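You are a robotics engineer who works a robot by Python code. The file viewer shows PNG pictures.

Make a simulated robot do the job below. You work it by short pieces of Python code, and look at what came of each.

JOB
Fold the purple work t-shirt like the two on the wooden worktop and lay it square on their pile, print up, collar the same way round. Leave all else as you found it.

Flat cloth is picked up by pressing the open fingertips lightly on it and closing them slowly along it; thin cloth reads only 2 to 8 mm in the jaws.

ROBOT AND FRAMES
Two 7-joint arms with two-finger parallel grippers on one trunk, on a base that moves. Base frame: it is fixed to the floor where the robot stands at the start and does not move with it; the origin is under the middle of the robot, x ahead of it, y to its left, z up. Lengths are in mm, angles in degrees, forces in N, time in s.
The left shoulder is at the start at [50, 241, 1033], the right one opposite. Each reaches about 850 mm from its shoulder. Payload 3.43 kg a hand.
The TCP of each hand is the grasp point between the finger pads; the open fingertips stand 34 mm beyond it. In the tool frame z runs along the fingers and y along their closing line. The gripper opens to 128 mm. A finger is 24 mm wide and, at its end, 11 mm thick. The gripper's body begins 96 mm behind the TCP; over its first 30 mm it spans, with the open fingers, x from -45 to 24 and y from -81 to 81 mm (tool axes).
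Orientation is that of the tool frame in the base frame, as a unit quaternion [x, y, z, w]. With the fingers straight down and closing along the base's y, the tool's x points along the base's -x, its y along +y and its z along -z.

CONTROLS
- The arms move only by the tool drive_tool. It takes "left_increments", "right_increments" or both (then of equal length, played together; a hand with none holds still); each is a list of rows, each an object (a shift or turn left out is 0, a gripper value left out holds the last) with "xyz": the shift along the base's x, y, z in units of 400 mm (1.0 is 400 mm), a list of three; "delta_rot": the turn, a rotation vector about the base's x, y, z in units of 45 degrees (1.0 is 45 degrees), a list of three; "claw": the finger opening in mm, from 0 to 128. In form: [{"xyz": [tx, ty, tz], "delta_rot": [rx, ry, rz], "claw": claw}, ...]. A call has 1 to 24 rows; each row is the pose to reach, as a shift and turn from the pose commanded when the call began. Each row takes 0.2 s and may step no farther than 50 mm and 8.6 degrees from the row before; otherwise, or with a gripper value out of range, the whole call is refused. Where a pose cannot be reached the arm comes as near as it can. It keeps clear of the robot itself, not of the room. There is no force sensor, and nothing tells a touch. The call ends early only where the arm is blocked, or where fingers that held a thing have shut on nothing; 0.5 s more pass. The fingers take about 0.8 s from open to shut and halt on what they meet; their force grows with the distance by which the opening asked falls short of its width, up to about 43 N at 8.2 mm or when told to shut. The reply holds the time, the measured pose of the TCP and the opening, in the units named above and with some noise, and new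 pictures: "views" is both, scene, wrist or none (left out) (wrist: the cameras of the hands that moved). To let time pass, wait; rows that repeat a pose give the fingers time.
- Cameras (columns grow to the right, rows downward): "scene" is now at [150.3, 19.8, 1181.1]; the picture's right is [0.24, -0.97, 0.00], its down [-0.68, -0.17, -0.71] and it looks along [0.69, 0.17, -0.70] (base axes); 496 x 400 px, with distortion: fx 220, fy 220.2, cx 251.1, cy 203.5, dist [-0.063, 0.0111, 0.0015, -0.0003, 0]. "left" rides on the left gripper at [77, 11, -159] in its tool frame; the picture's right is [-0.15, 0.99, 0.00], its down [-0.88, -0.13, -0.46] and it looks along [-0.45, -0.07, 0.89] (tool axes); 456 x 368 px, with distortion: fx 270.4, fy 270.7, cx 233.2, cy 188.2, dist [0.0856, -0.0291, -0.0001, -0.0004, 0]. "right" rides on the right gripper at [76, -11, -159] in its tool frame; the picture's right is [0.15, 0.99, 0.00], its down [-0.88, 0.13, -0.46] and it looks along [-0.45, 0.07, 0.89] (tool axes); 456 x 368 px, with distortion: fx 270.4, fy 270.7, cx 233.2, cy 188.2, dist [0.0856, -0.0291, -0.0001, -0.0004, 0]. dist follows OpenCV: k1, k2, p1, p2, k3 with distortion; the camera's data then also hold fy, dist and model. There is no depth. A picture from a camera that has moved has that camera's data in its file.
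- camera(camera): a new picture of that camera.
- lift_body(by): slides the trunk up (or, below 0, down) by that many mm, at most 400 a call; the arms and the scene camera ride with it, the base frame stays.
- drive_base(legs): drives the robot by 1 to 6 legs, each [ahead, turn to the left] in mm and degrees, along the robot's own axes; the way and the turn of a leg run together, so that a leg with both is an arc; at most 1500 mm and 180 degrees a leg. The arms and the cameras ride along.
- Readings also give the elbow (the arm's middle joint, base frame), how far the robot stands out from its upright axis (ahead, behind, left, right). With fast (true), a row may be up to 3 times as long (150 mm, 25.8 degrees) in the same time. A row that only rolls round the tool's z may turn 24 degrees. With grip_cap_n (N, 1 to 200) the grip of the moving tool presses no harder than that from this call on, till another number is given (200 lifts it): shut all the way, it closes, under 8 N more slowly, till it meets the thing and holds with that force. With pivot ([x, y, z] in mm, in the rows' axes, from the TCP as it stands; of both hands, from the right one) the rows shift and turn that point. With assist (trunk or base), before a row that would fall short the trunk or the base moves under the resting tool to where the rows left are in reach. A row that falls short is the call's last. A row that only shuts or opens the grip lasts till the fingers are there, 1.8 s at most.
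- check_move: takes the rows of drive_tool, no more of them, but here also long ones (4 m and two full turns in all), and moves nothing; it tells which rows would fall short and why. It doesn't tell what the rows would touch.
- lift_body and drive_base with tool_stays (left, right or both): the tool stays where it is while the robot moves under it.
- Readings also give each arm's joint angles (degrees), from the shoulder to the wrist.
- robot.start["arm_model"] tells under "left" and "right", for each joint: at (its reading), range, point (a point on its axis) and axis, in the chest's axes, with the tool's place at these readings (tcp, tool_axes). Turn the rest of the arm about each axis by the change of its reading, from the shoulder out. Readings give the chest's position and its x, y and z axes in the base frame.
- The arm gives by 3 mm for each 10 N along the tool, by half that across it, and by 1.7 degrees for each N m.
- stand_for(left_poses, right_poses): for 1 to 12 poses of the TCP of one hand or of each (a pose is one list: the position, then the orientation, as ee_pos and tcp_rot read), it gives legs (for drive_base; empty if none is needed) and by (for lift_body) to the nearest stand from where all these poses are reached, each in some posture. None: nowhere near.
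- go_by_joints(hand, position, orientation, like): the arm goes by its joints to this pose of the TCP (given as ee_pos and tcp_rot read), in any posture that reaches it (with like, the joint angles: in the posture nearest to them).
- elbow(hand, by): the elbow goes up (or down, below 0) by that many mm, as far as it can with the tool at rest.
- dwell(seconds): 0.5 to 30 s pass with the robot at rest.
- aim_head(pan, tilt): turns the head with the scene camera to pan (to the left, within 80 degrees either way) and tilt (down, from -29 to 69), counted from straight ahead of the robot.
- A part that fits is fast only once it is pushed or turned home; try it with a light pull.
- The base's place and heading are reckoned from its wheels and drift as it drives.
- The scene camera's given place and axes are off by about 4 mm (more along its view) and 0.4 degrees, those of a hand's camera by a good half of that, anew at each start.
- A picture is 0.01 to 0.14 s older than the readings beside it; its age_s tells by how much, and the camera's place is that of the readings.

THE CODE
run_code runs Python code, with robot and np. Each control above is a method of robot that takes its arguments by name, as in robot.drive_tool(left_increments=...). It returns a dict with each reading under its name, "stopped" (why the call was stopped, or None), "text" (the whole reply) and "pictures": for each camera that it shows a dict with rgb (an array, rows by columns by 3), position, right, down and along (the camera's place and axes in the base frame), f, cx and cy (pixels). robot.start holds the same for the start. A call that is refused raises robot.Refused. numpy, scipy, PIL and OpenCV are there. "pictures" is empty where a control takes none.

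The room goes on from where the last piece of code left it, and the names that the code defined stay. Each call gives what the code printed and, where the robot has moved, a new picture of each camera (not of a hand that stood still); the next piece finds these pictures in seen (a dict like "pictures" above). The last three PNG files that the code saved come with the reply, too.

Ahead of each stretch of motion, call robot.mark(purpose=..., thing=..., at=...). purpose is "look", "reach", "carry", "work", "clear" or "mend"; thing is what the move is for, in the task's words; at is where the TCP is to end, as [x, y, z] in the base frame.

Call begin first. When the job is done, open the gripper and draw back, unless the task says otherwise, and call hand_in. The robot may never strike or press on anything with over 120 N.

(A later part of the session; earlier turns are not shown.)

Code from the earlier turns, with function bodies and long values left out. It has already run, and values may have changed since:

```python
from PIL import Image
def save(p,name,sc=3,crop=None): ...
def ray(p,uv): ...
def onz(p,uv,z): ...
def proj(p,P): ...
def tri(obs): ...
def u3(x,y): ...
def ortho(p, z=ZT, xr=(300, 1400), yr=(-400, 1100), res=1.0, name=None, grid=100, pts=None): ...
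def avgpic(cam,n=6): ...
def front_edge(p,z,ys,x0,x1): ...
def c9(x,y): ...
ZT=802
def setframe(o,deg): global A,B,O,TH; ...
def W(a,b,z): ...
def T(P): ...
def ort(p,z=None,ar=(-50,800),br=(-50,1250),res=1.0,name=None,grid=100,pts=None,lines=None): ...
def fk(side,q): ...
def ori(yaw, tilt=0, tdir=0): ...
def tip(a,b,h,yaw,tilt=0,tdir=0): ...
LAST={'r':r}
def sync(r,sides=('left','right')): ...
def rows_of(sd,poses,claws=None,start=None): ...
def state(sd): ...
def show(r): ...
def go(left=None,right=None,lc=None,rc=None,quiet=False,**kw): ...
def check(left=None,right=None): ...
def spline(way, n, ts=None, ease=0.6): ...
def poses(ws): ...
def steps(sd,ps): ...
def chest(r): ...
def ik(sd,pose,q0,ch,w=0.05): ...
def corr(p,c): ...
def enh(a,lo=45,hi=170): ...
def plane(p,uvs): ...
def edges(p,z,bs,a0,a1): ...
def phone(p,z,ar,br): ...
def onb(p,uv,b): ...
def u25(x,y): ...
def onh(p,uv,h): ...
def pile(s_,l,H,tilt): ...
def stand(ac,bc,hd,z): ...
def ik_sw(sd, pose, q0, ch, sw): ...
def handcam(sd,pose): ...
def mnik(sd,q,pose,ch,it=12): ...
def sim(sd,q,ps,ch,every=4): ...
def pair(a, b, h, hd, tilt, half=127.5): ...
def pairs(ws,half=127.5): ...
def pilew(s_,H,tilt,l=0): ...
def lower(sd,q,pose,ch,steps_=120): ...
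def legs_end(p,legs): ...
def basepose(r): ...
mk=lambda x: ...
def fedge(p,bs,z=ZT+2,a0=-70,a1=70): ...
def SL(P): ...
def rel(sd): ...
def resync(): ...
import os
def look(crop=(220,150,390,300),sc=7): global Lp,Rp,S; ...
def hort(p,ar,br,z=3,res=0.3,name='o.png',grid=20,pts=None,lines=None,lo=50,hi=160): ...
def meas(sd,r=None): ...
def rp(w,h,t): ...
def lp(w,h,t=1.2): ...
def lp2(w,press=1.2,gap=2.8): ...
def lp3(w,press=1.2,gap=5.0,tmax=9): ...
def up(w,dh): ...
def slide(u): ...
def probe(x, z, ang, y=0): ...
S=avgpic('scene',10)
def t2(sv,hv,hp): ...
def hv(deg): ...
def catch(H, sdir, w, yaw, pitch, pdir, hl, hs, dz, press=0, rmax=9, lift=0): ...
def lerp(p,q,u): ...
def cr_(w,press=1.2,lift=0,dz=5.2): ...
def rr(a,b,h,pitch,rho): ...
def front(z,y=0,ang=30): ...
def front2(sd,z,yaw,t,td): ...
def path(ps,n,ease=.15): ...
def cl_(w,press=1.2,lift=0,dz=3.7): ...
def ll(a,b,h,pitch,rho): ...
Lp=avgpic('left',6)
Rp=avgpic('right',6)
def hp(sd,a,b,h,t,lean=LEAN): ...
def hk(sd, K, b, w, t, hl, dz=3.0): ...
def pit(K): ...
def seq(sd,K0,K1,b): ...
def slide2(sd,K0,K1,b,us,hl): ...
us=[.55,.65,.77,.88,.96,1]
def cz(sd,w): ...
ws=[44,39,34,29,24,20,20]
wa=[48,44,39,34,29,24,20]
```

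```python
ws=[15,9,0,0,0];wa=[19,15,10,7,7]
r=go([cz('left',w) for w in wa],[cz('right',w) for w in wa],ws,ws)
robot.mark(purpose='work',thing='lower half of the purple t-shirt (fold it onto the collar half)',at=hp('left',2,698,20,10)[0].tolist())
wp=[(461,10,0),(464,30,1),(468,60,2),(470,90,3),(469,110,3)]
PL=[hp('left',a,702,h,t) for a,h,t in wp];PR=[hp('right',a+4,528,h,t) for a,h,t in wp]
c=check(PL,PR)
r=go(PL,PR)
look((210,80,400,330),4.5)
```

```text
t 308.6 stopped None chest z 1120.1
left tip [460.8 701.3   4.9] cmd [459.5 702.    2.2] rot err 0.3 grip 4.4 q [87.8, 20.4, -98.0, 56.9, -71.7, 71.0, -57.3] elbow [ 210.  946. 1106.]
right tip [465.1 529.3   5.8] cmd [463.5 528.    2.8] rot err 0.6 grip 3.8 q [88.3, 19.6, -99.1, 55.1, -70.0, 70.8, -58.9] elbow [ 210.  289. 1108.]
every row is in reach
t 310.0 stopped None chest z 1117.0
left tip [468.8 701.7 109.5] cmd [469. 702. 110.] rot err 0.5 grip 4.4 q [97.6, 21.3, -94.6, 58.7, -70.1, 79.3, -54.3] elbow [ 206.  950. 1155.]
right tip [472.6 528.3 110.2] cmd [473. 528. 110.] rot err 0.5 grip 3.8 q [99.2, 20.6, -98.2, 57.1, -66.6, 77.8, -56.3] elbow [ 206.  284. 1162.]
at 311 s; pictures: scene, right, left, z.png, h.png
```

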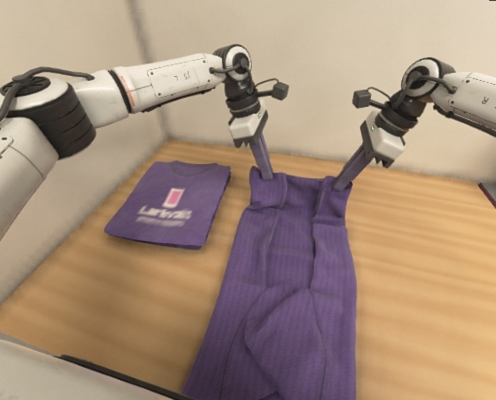

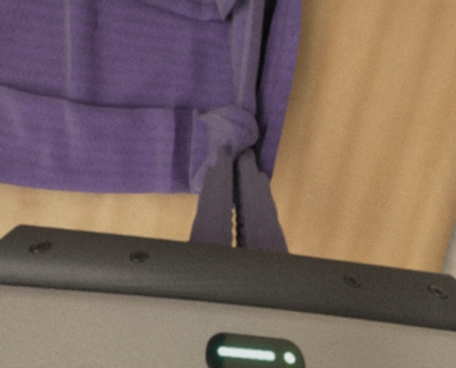

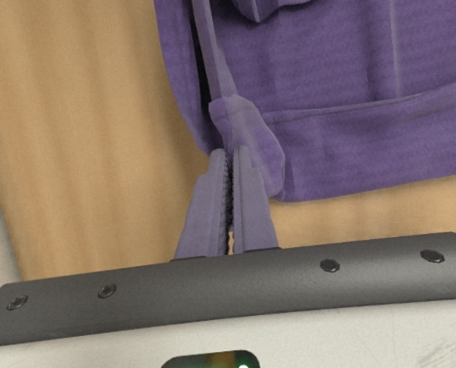

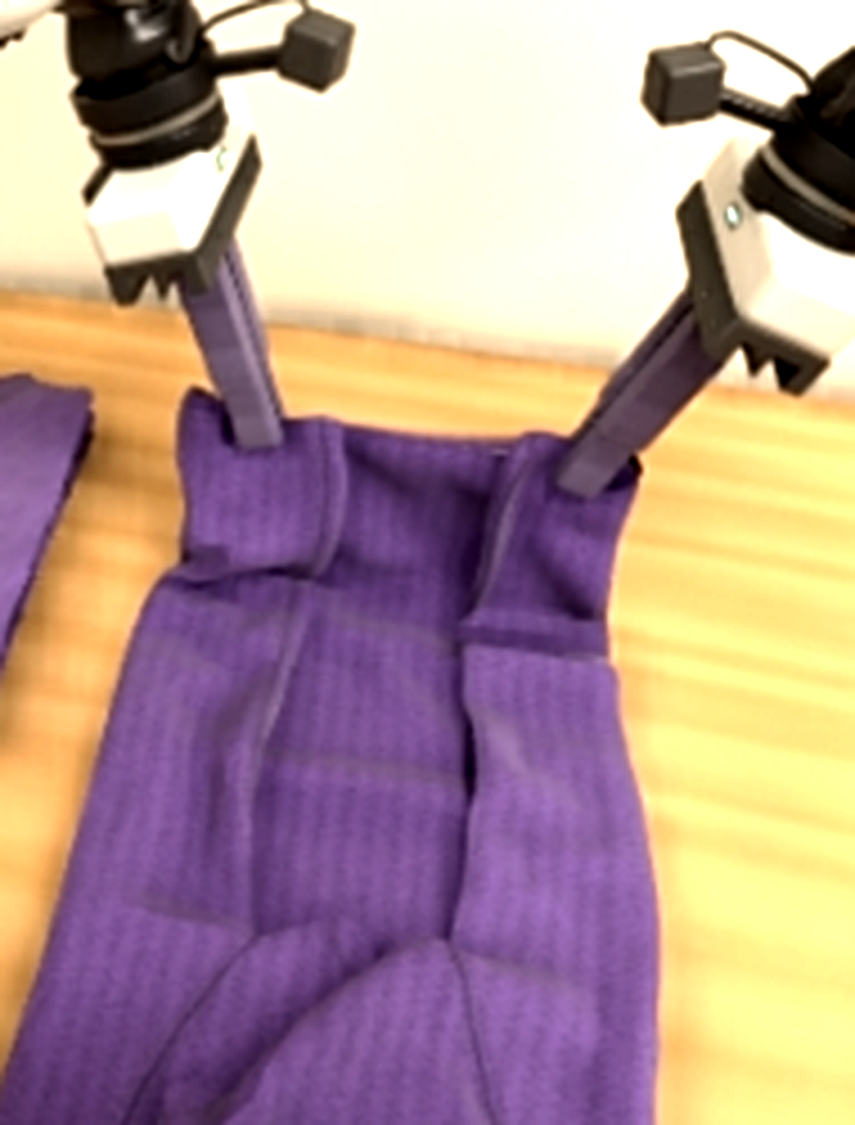

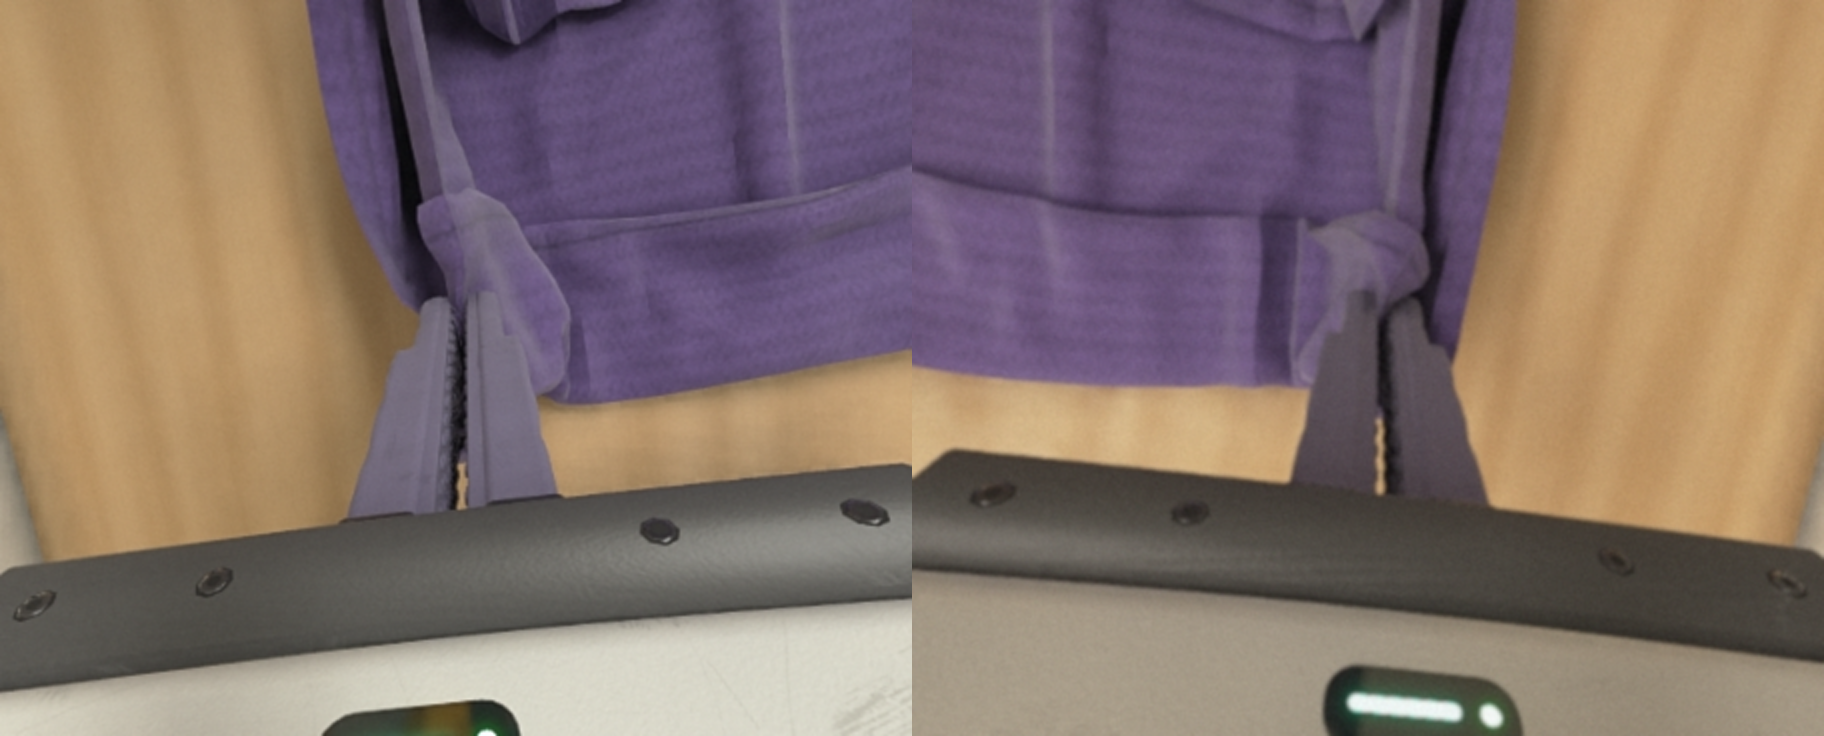

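```python
wp=[(470,128,4),(472,160,6),(472,192,8),(466,218,8),(452,238,7),(440,246,6)]
PL=[hp('left',a,702,h,t) for a,h,t in wp];PR=[hp('right',a+4,528,h,t) for a,h,t in wp]
c=check(PL,PR)
r=go(PL,PR)
look((200,20,420,380),3)
```

```text
every row is in reach
t 312.2 stopped None chest z 1120.0
left tip [439.9 702.1 245.3] cmd [440. 702. 246.] rot err 0.1 grip 4.4 q [110.6, 23.9, -91.0, 64.3, -66.6, 88.4, -47.9] elbow [ 186.  964. 1222.]
right tip [443.6 528.1 245.5] cmd [444. 528. 246.] rot err 0.5 grip 3.8 q [111.7, 23.7, -93.5, 63.2, -64.4, 87.0, -49.5] elbow [ 184.  268. 1227.]
at 313 s; pictures: scene, right, left, z.png, h.png
```

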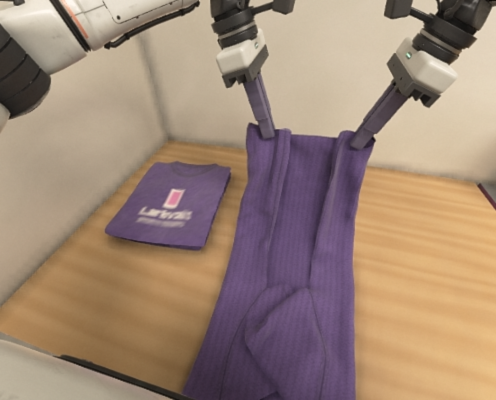

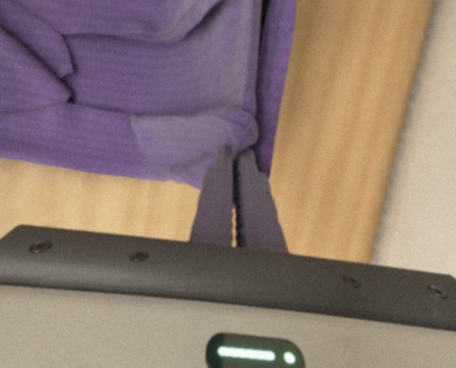

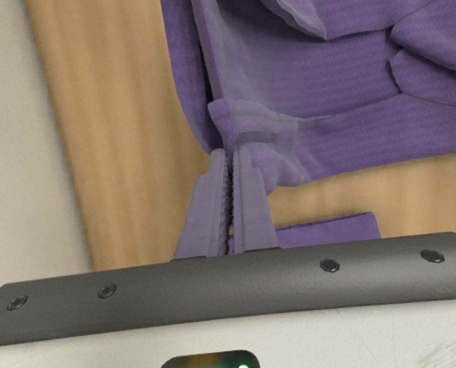

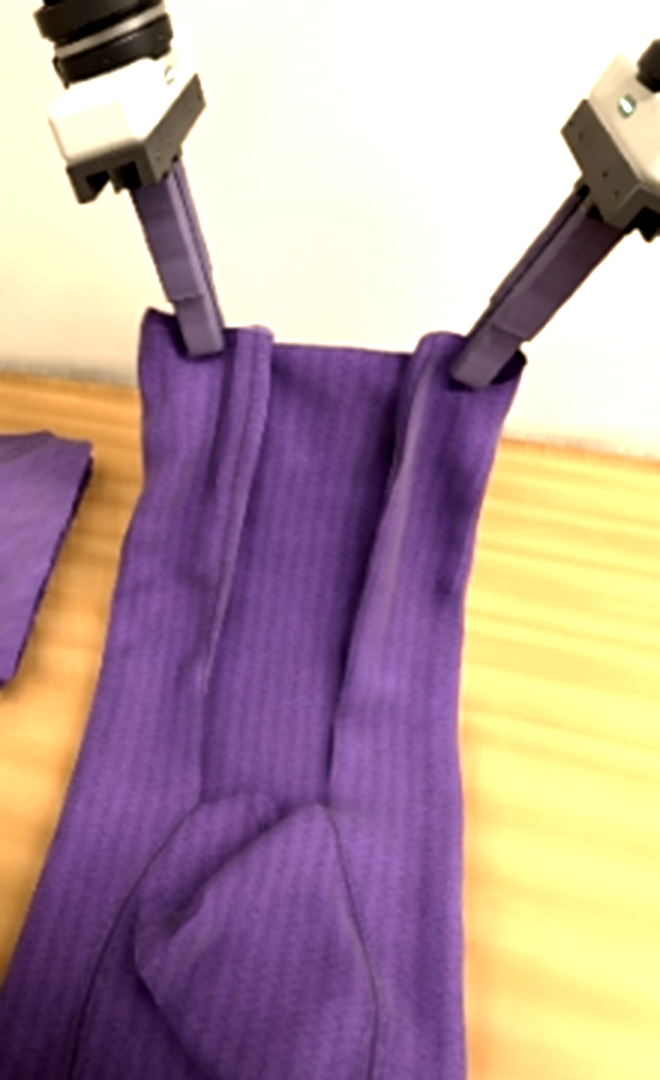

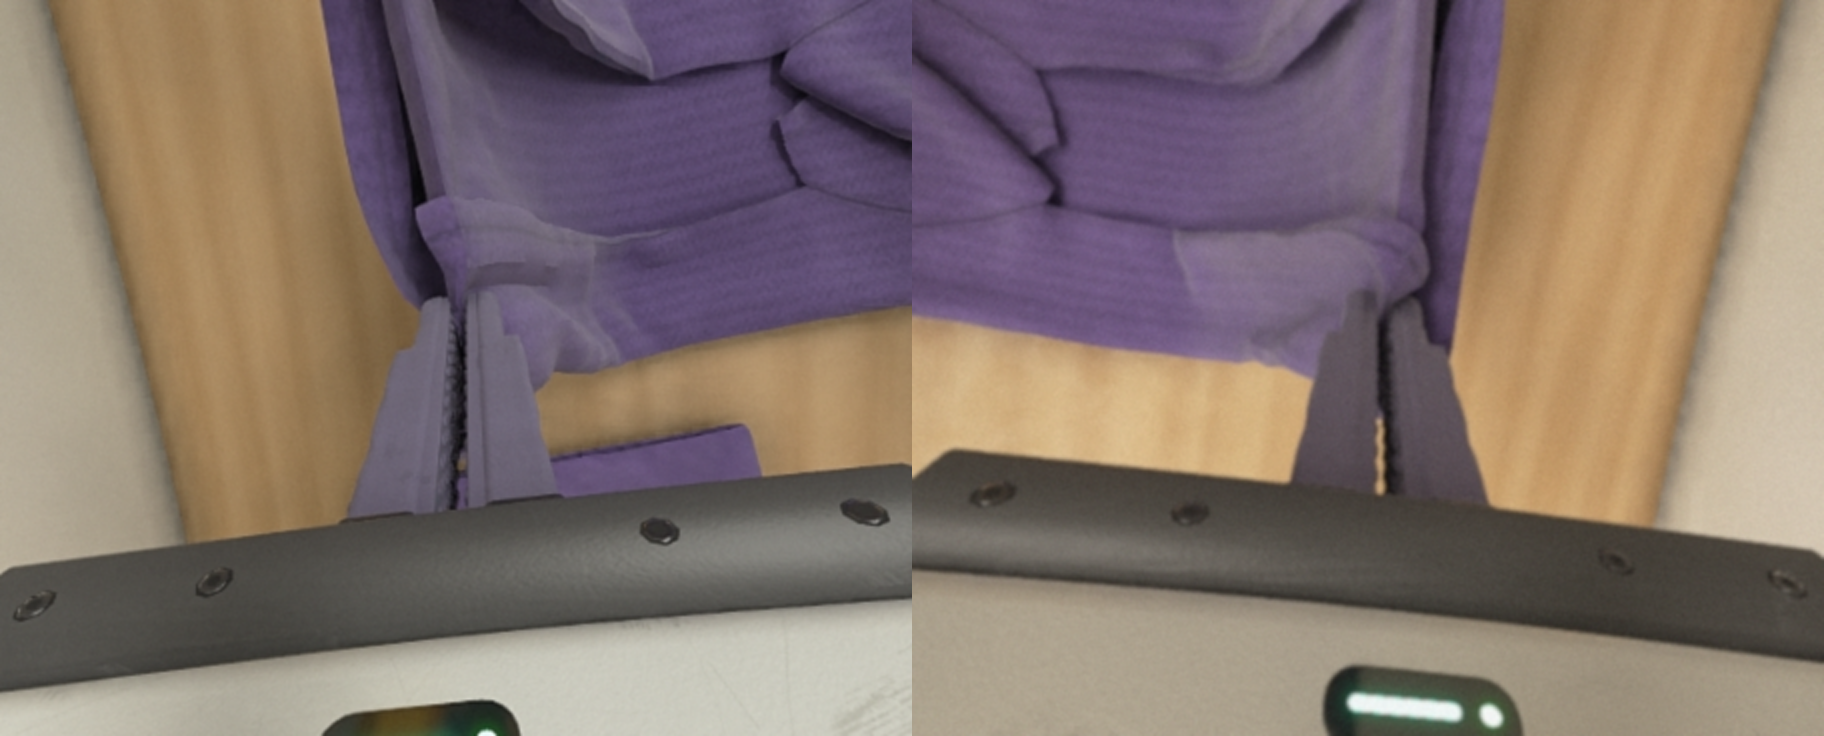

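```python
r=robot.drive_base(legs=[[-230,0]]);LAST['r']=r;print(r['stopped'])
r=robot.dwell(seconds=0.5);LAST['r']=r;sync(r);show(r);print(basepose(r))
look((170,20,420,380),3)
ort(S,z=ZT+4,ar=(-80,420),br=(400,850),res=0.5,name='o2.png',grid=50);
```

```text
None
t 315.2 stopped None chest z 1120.1
left tip [207.9 700.8 245.1] cmd [207.9 700.8 245.1] rot err 0.0 grip 4.4 q [110.5, 23.9, -91.0, 64.1, -66.6, 88.4, -48.0] elbow [ -45.  964. 1222.]
right tip [210.7 527.2 245.3] cmd [210.7 527.2 245.3] rot err 0.0 grip 3.8 q [111.6, 23.6, -93.5, 63.1, -64.4, 87.0, -49.6] elbow [ -51.  269. 1227.]
[-370.20888186  617.58561678   -0.36448535]
at 316 s; pictures: scene, right, left, z.png, h.png, o2.png
```

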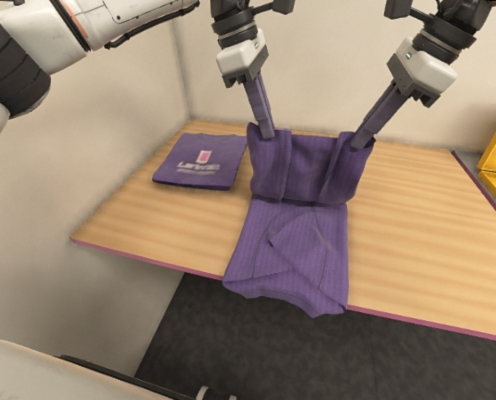

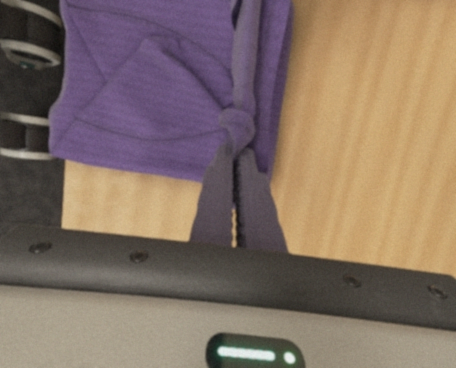

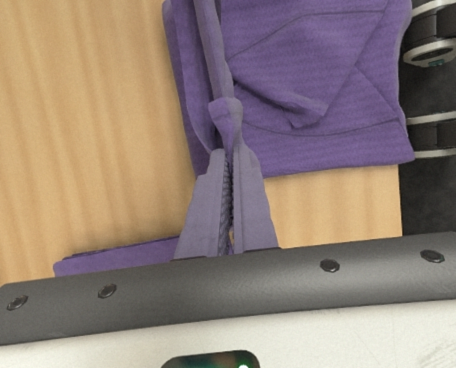

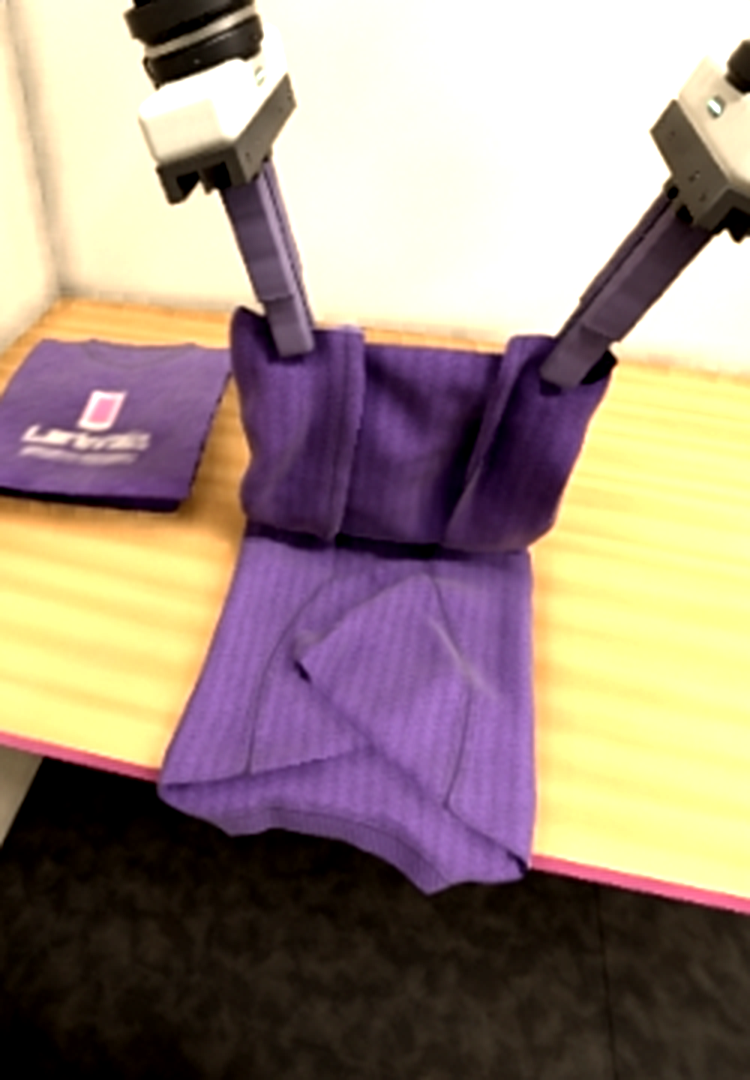

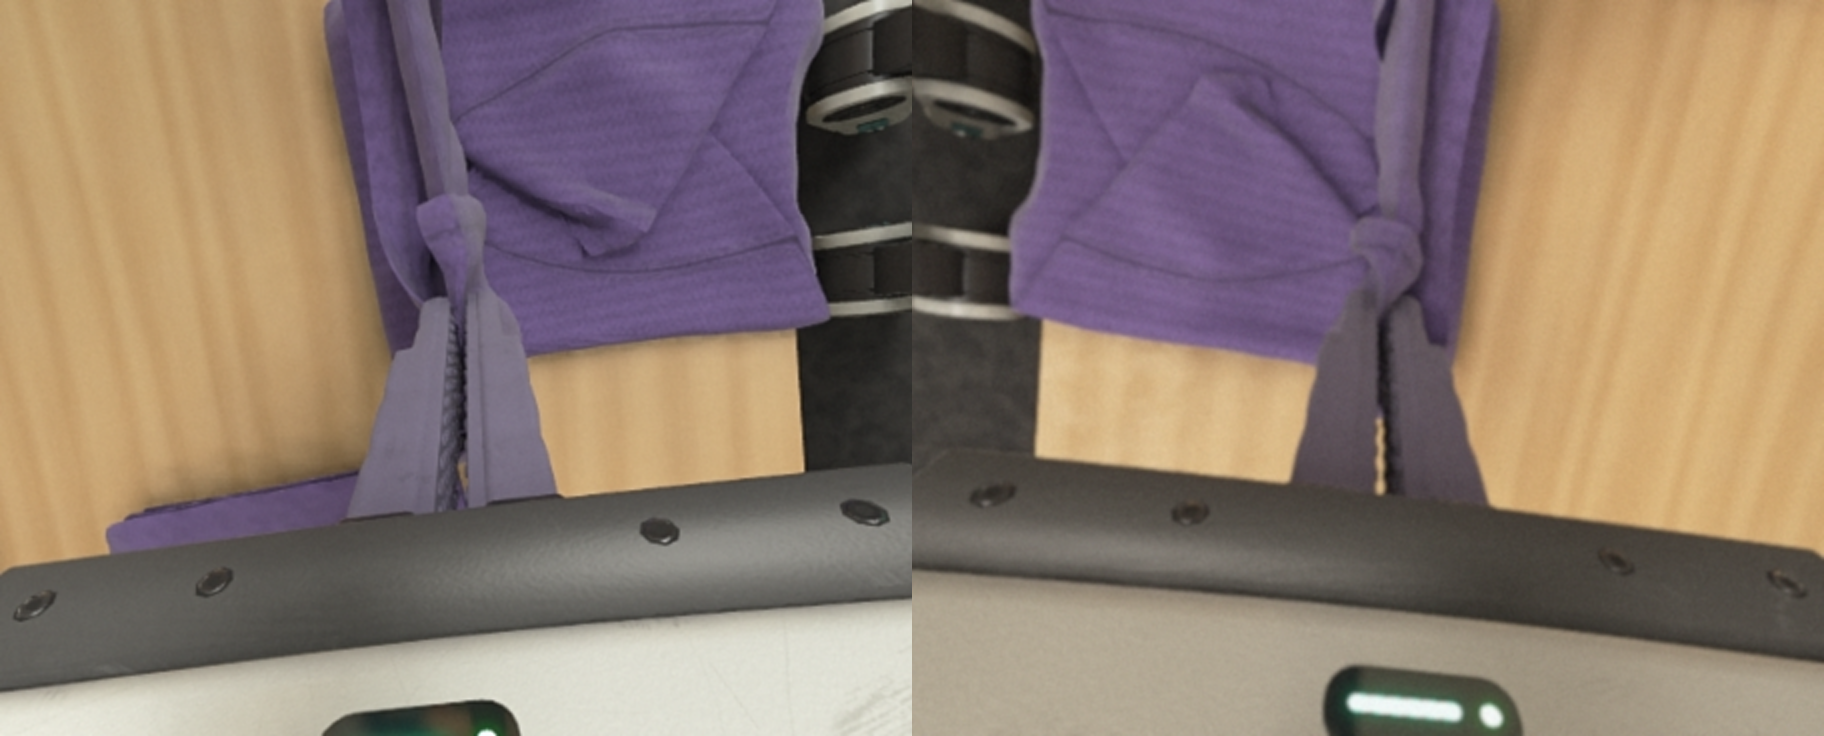

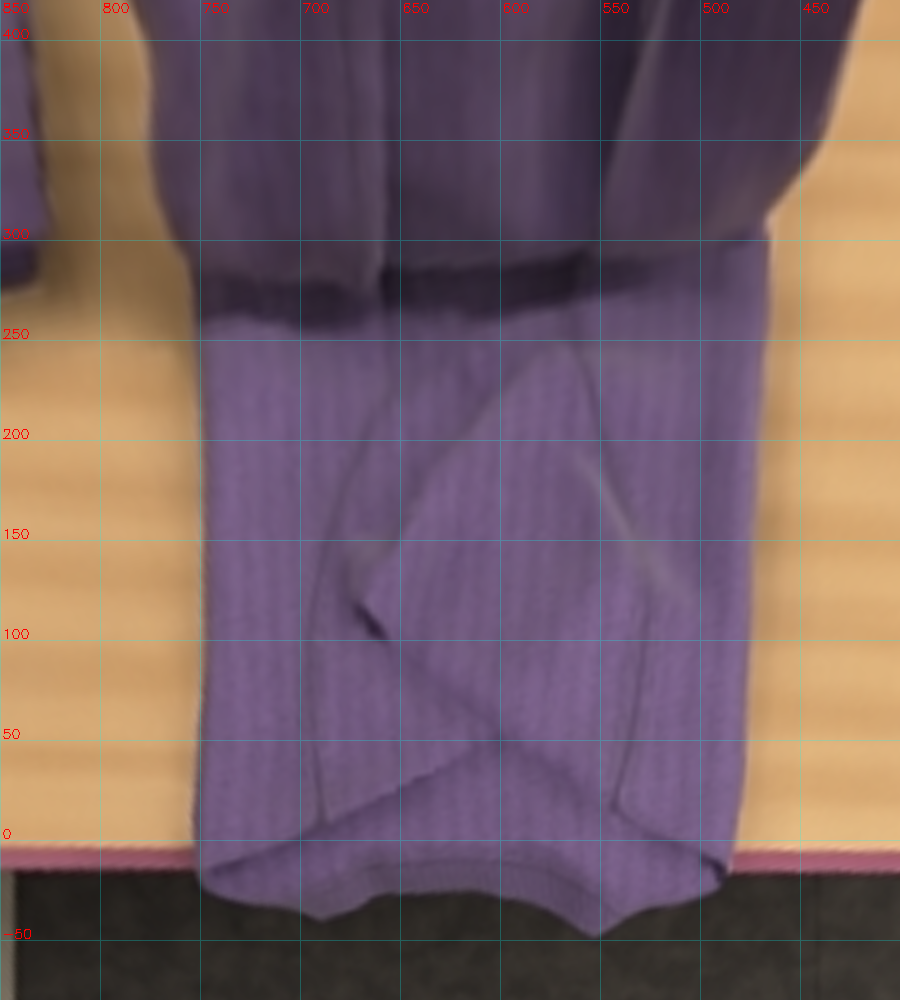

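```python
cl=state('left');cr=state('right')
wl=spline([[cl[0],cl[1],cl[2],6,0,0],[148,700,198,7,0,0],[88,699,136,9,0,0],[42,698,78,12,0,0],[20,698,42,14,0,0]],10,ts=[0,.27,.56,.82,1],ease=.5)
PL=[hp('left',w[0],w[1],w[2],w[3]) for w in wl]
PR=[hp('right',w[0]+3.5,w[1]-173.8,w[2],w[3]) for w in wl]
print(steps('left',PL));c=check(PL+[hp('left',11,698,20,15),hp('left',-20,698,20,15)],PR+[hp('right',15,524,20,15),hp('right',-20,524,20,15)])
if 'fall short' not in c['text']:
    r=go(PL,PR)
    look((170,150,420,350),4.5)
    ort(S,z=ZT+14,ar=(-80,420),br=(400,850),res=0.5,name='o2.png',grid=50);
```

```text
(np.float64(38.74026631721642), np.float64(1.4504220694749437))
every row is in reach
t 318.1 stopped None chest z 1119.9
left tip [ 19.7 697.8  41.8] cmd [ 20. 698.  42.] rot err 0.4 grip 4.4 q [97.8, 47.3, -104.3, 131.0, -104.1, 61.1, -4.4] elbow [ -95. 1072. 1146.]
right tip [ 23.3 524.2  41.8] cmd [ 23.5 524.2  42. ] rot err 0.5 grip 3.6 q [100.4, 48.8, -107.2, 130.3, -102.2, 58.5, -7.5] elbow [-107.  155. 1154.]
at 319 s; pictures: scene, right, left, z.png, h.png, o2.png
```

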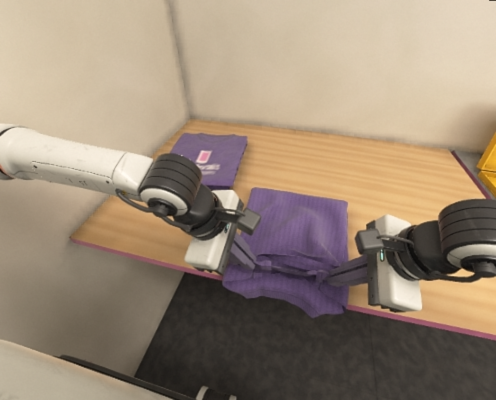

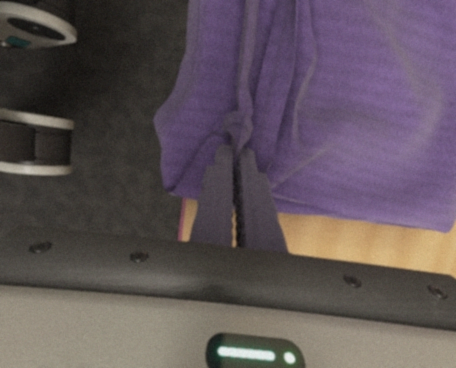

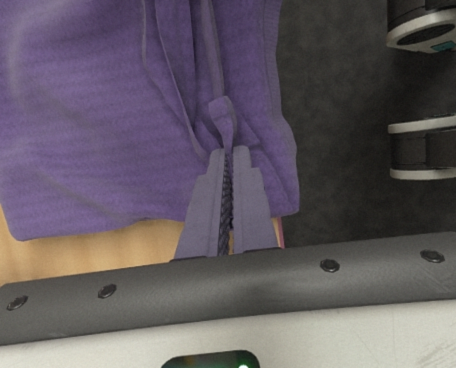

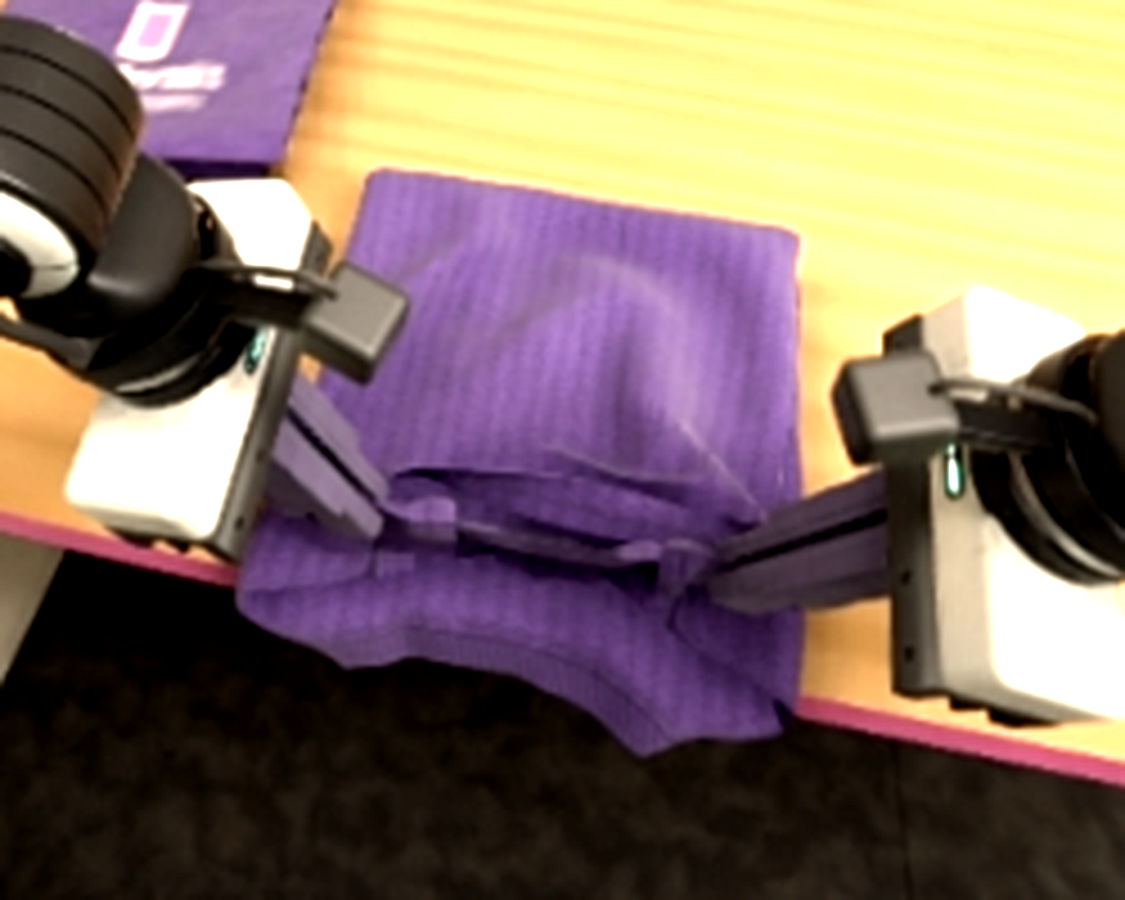

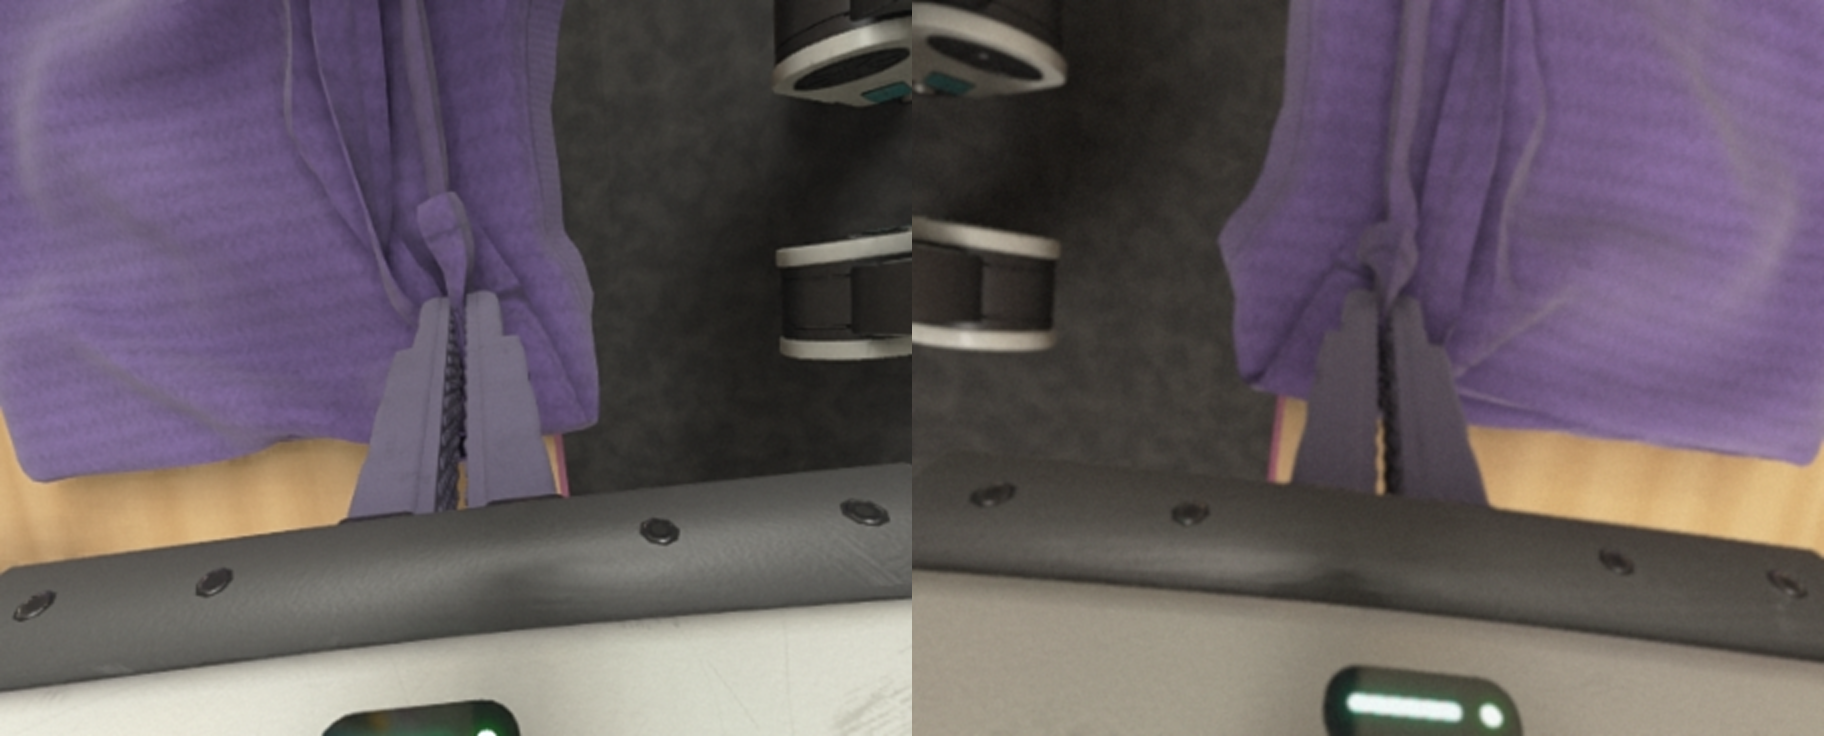

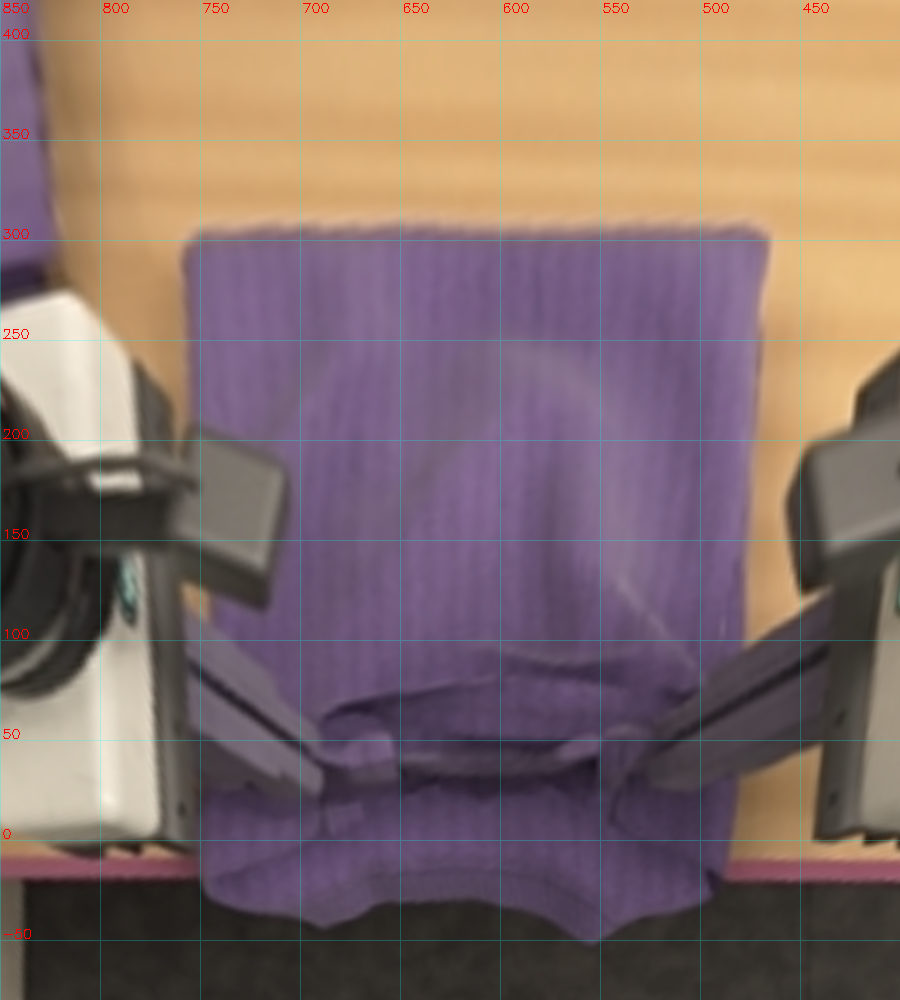

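```python
wp=[(13,31,12,0),(7,22,9,0),(5,20,6,0),(2,20,4,14),(-4,20,3,20),(-13,19.5,3,20),(-24,19.5,3,20),(-35,20,3,20),(-42,28,3,20),(-40,48,3,20),(-25,66,3,20)]
PL=[hp('left',a,698,h,t) for a,h,t,w in wp];PR=[hp('right',a+3,524.2,h,t) for a,h,t,w in wp];CL=[w for *_,w in wp]
c=check(PL,PR)
if 'fall short' not in c['text']:
    r=go(PL[:3],PR[:3],CL[:3],CL[:3],quiet=True)
    robot.mark(purpose='clear',thing='hem of the purple t-shirt',at=PL[-1][0].tolist())
    r=go([PL[2]]+PL[3:],[PR[2]]+PR[3:],[14]+CL[3:],[14]+CL[3:])
    look((170,150,420,350),4.5)
    hort(Lp,(-70,160),(600,790),name='a1.png',res=0.25,z=16);hort(Rp,(-70,160),(440,630),name='a2.png',res=0.25,z=16)
    Image.fromarray(np.hstack([np.array(Image.open('a1.png')),np.array(Image.open('a2.png'))])).save('o.png')
    os.remove('a1.png');os.remove('a2.png')
```

```text
every row is in reach
t 324.7 stopped None chest z 1119.8
left tip [-24.3 698.1  65.5] cmd [-25. 698.  66.] rot err 0.3 grip 19.6 q [101.7, 47.9, -101.7, 130.5, -86.2, 64.3, -8.3] elbow [ -98. 1074. 1161.]
right tip [-21.6 524.2  66.2] cmd [-22.  524.2  66. ] rot err 0.2 grip 19.6 q [104.4, 48.9, -104.6, 129.9, -84.3, 63.1, -11.8] elbow [-111.  154. 1169.]
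at 325 s; pictures: scene, right, left, z.png, h.png, o.png
```

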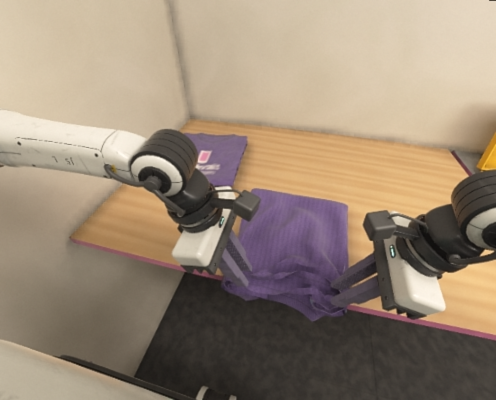

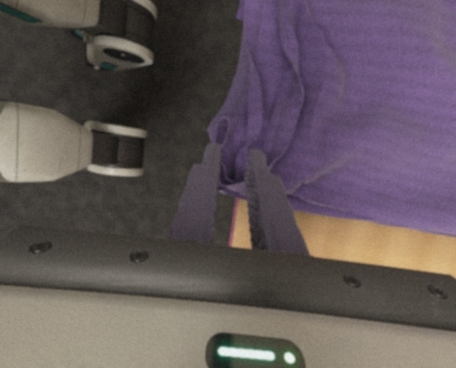

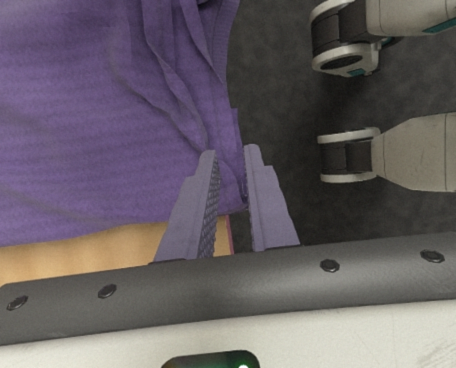

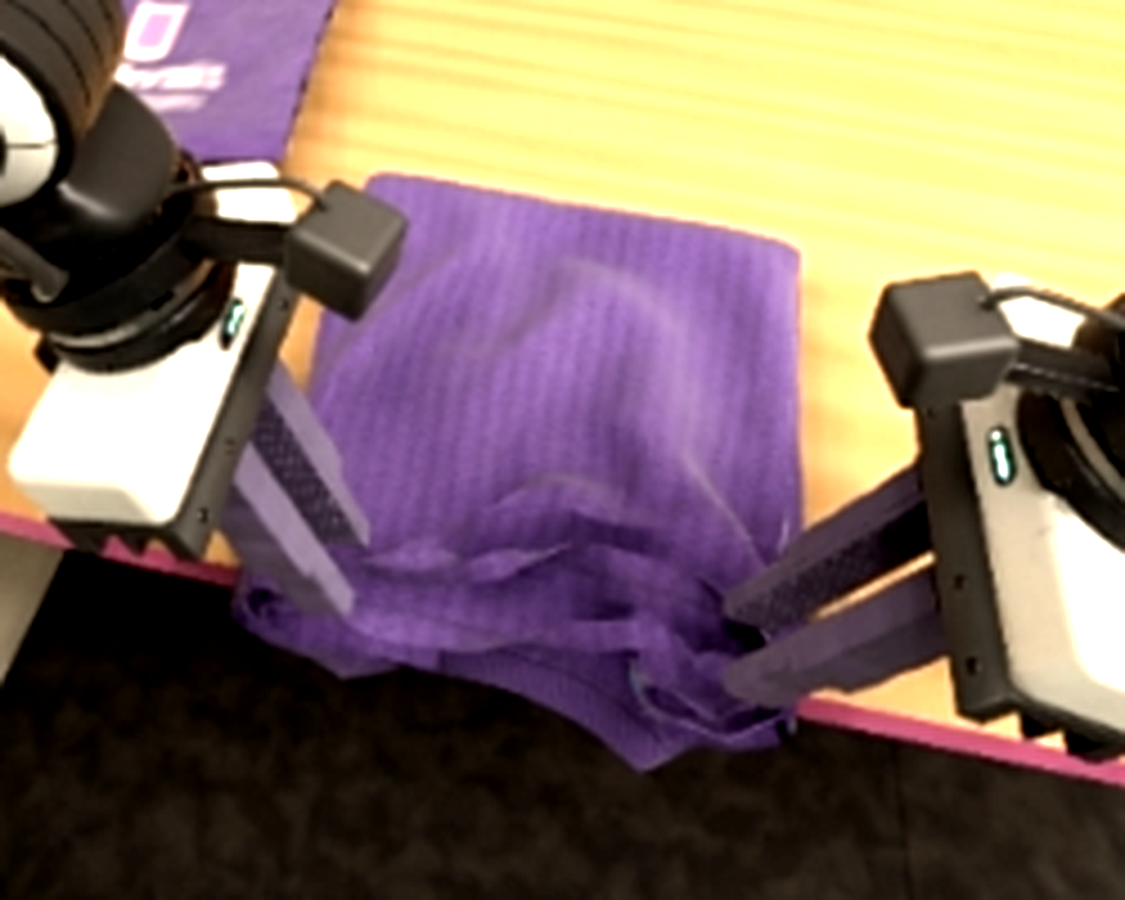

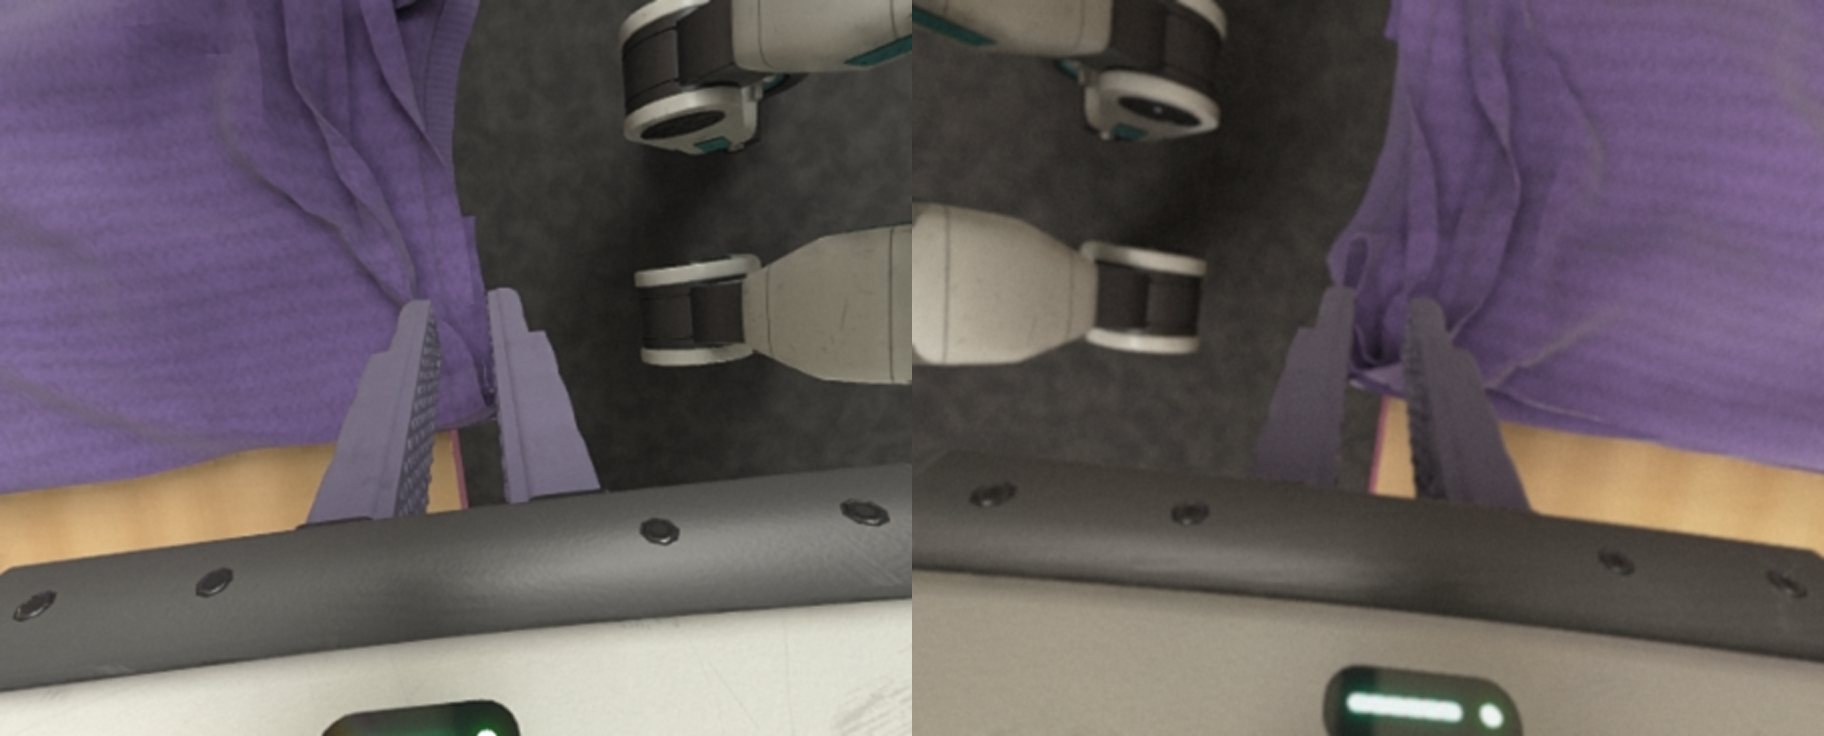

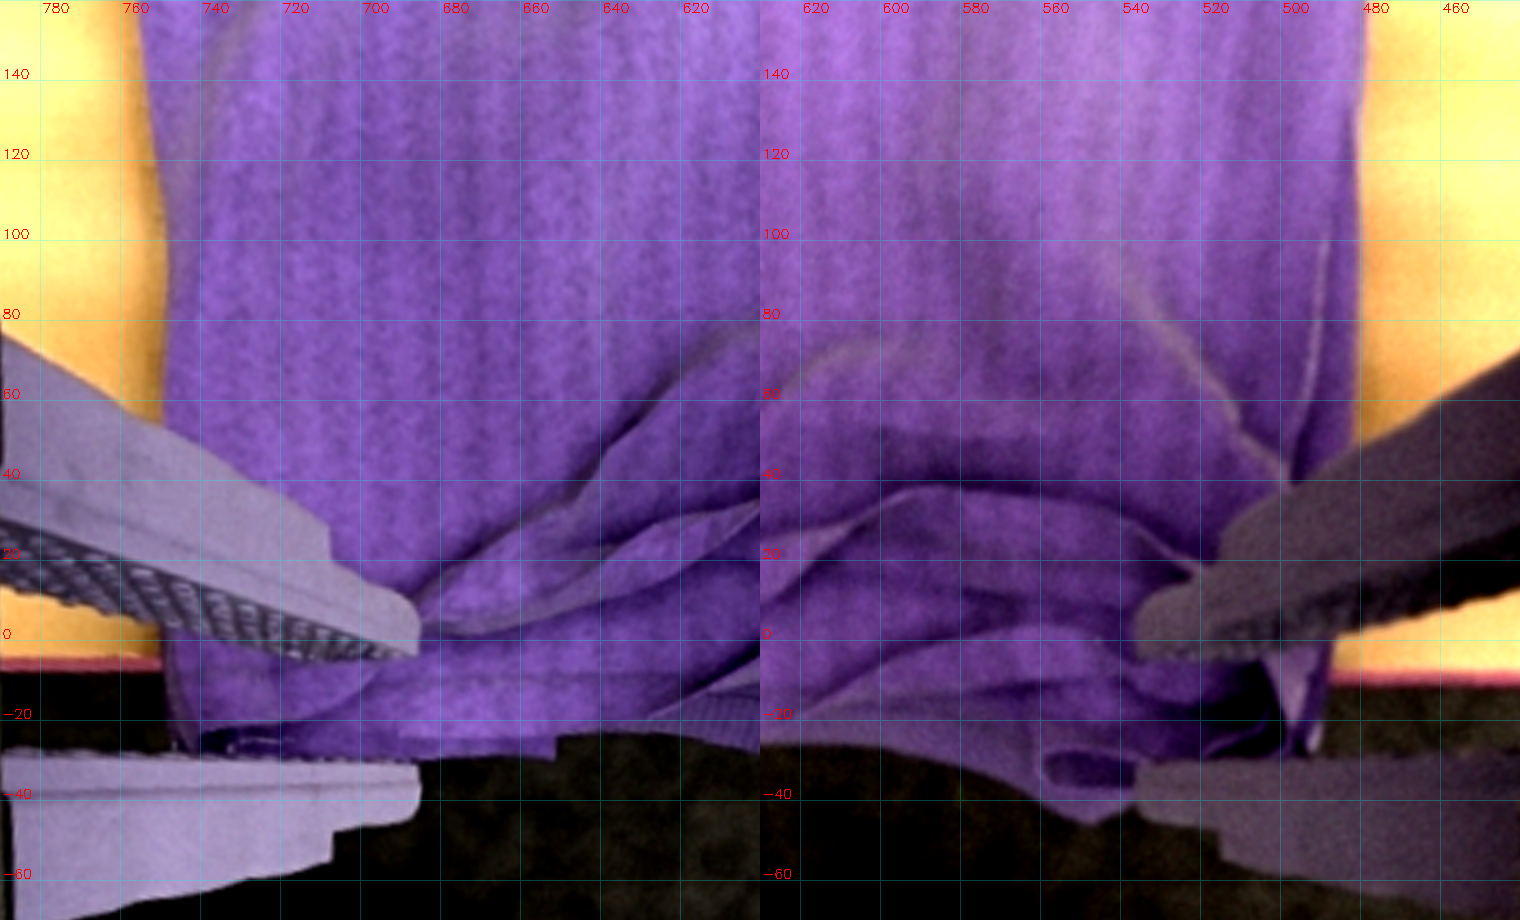

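```python
look()
```

```text
at 325 s; pictures: z.png, h.png
```

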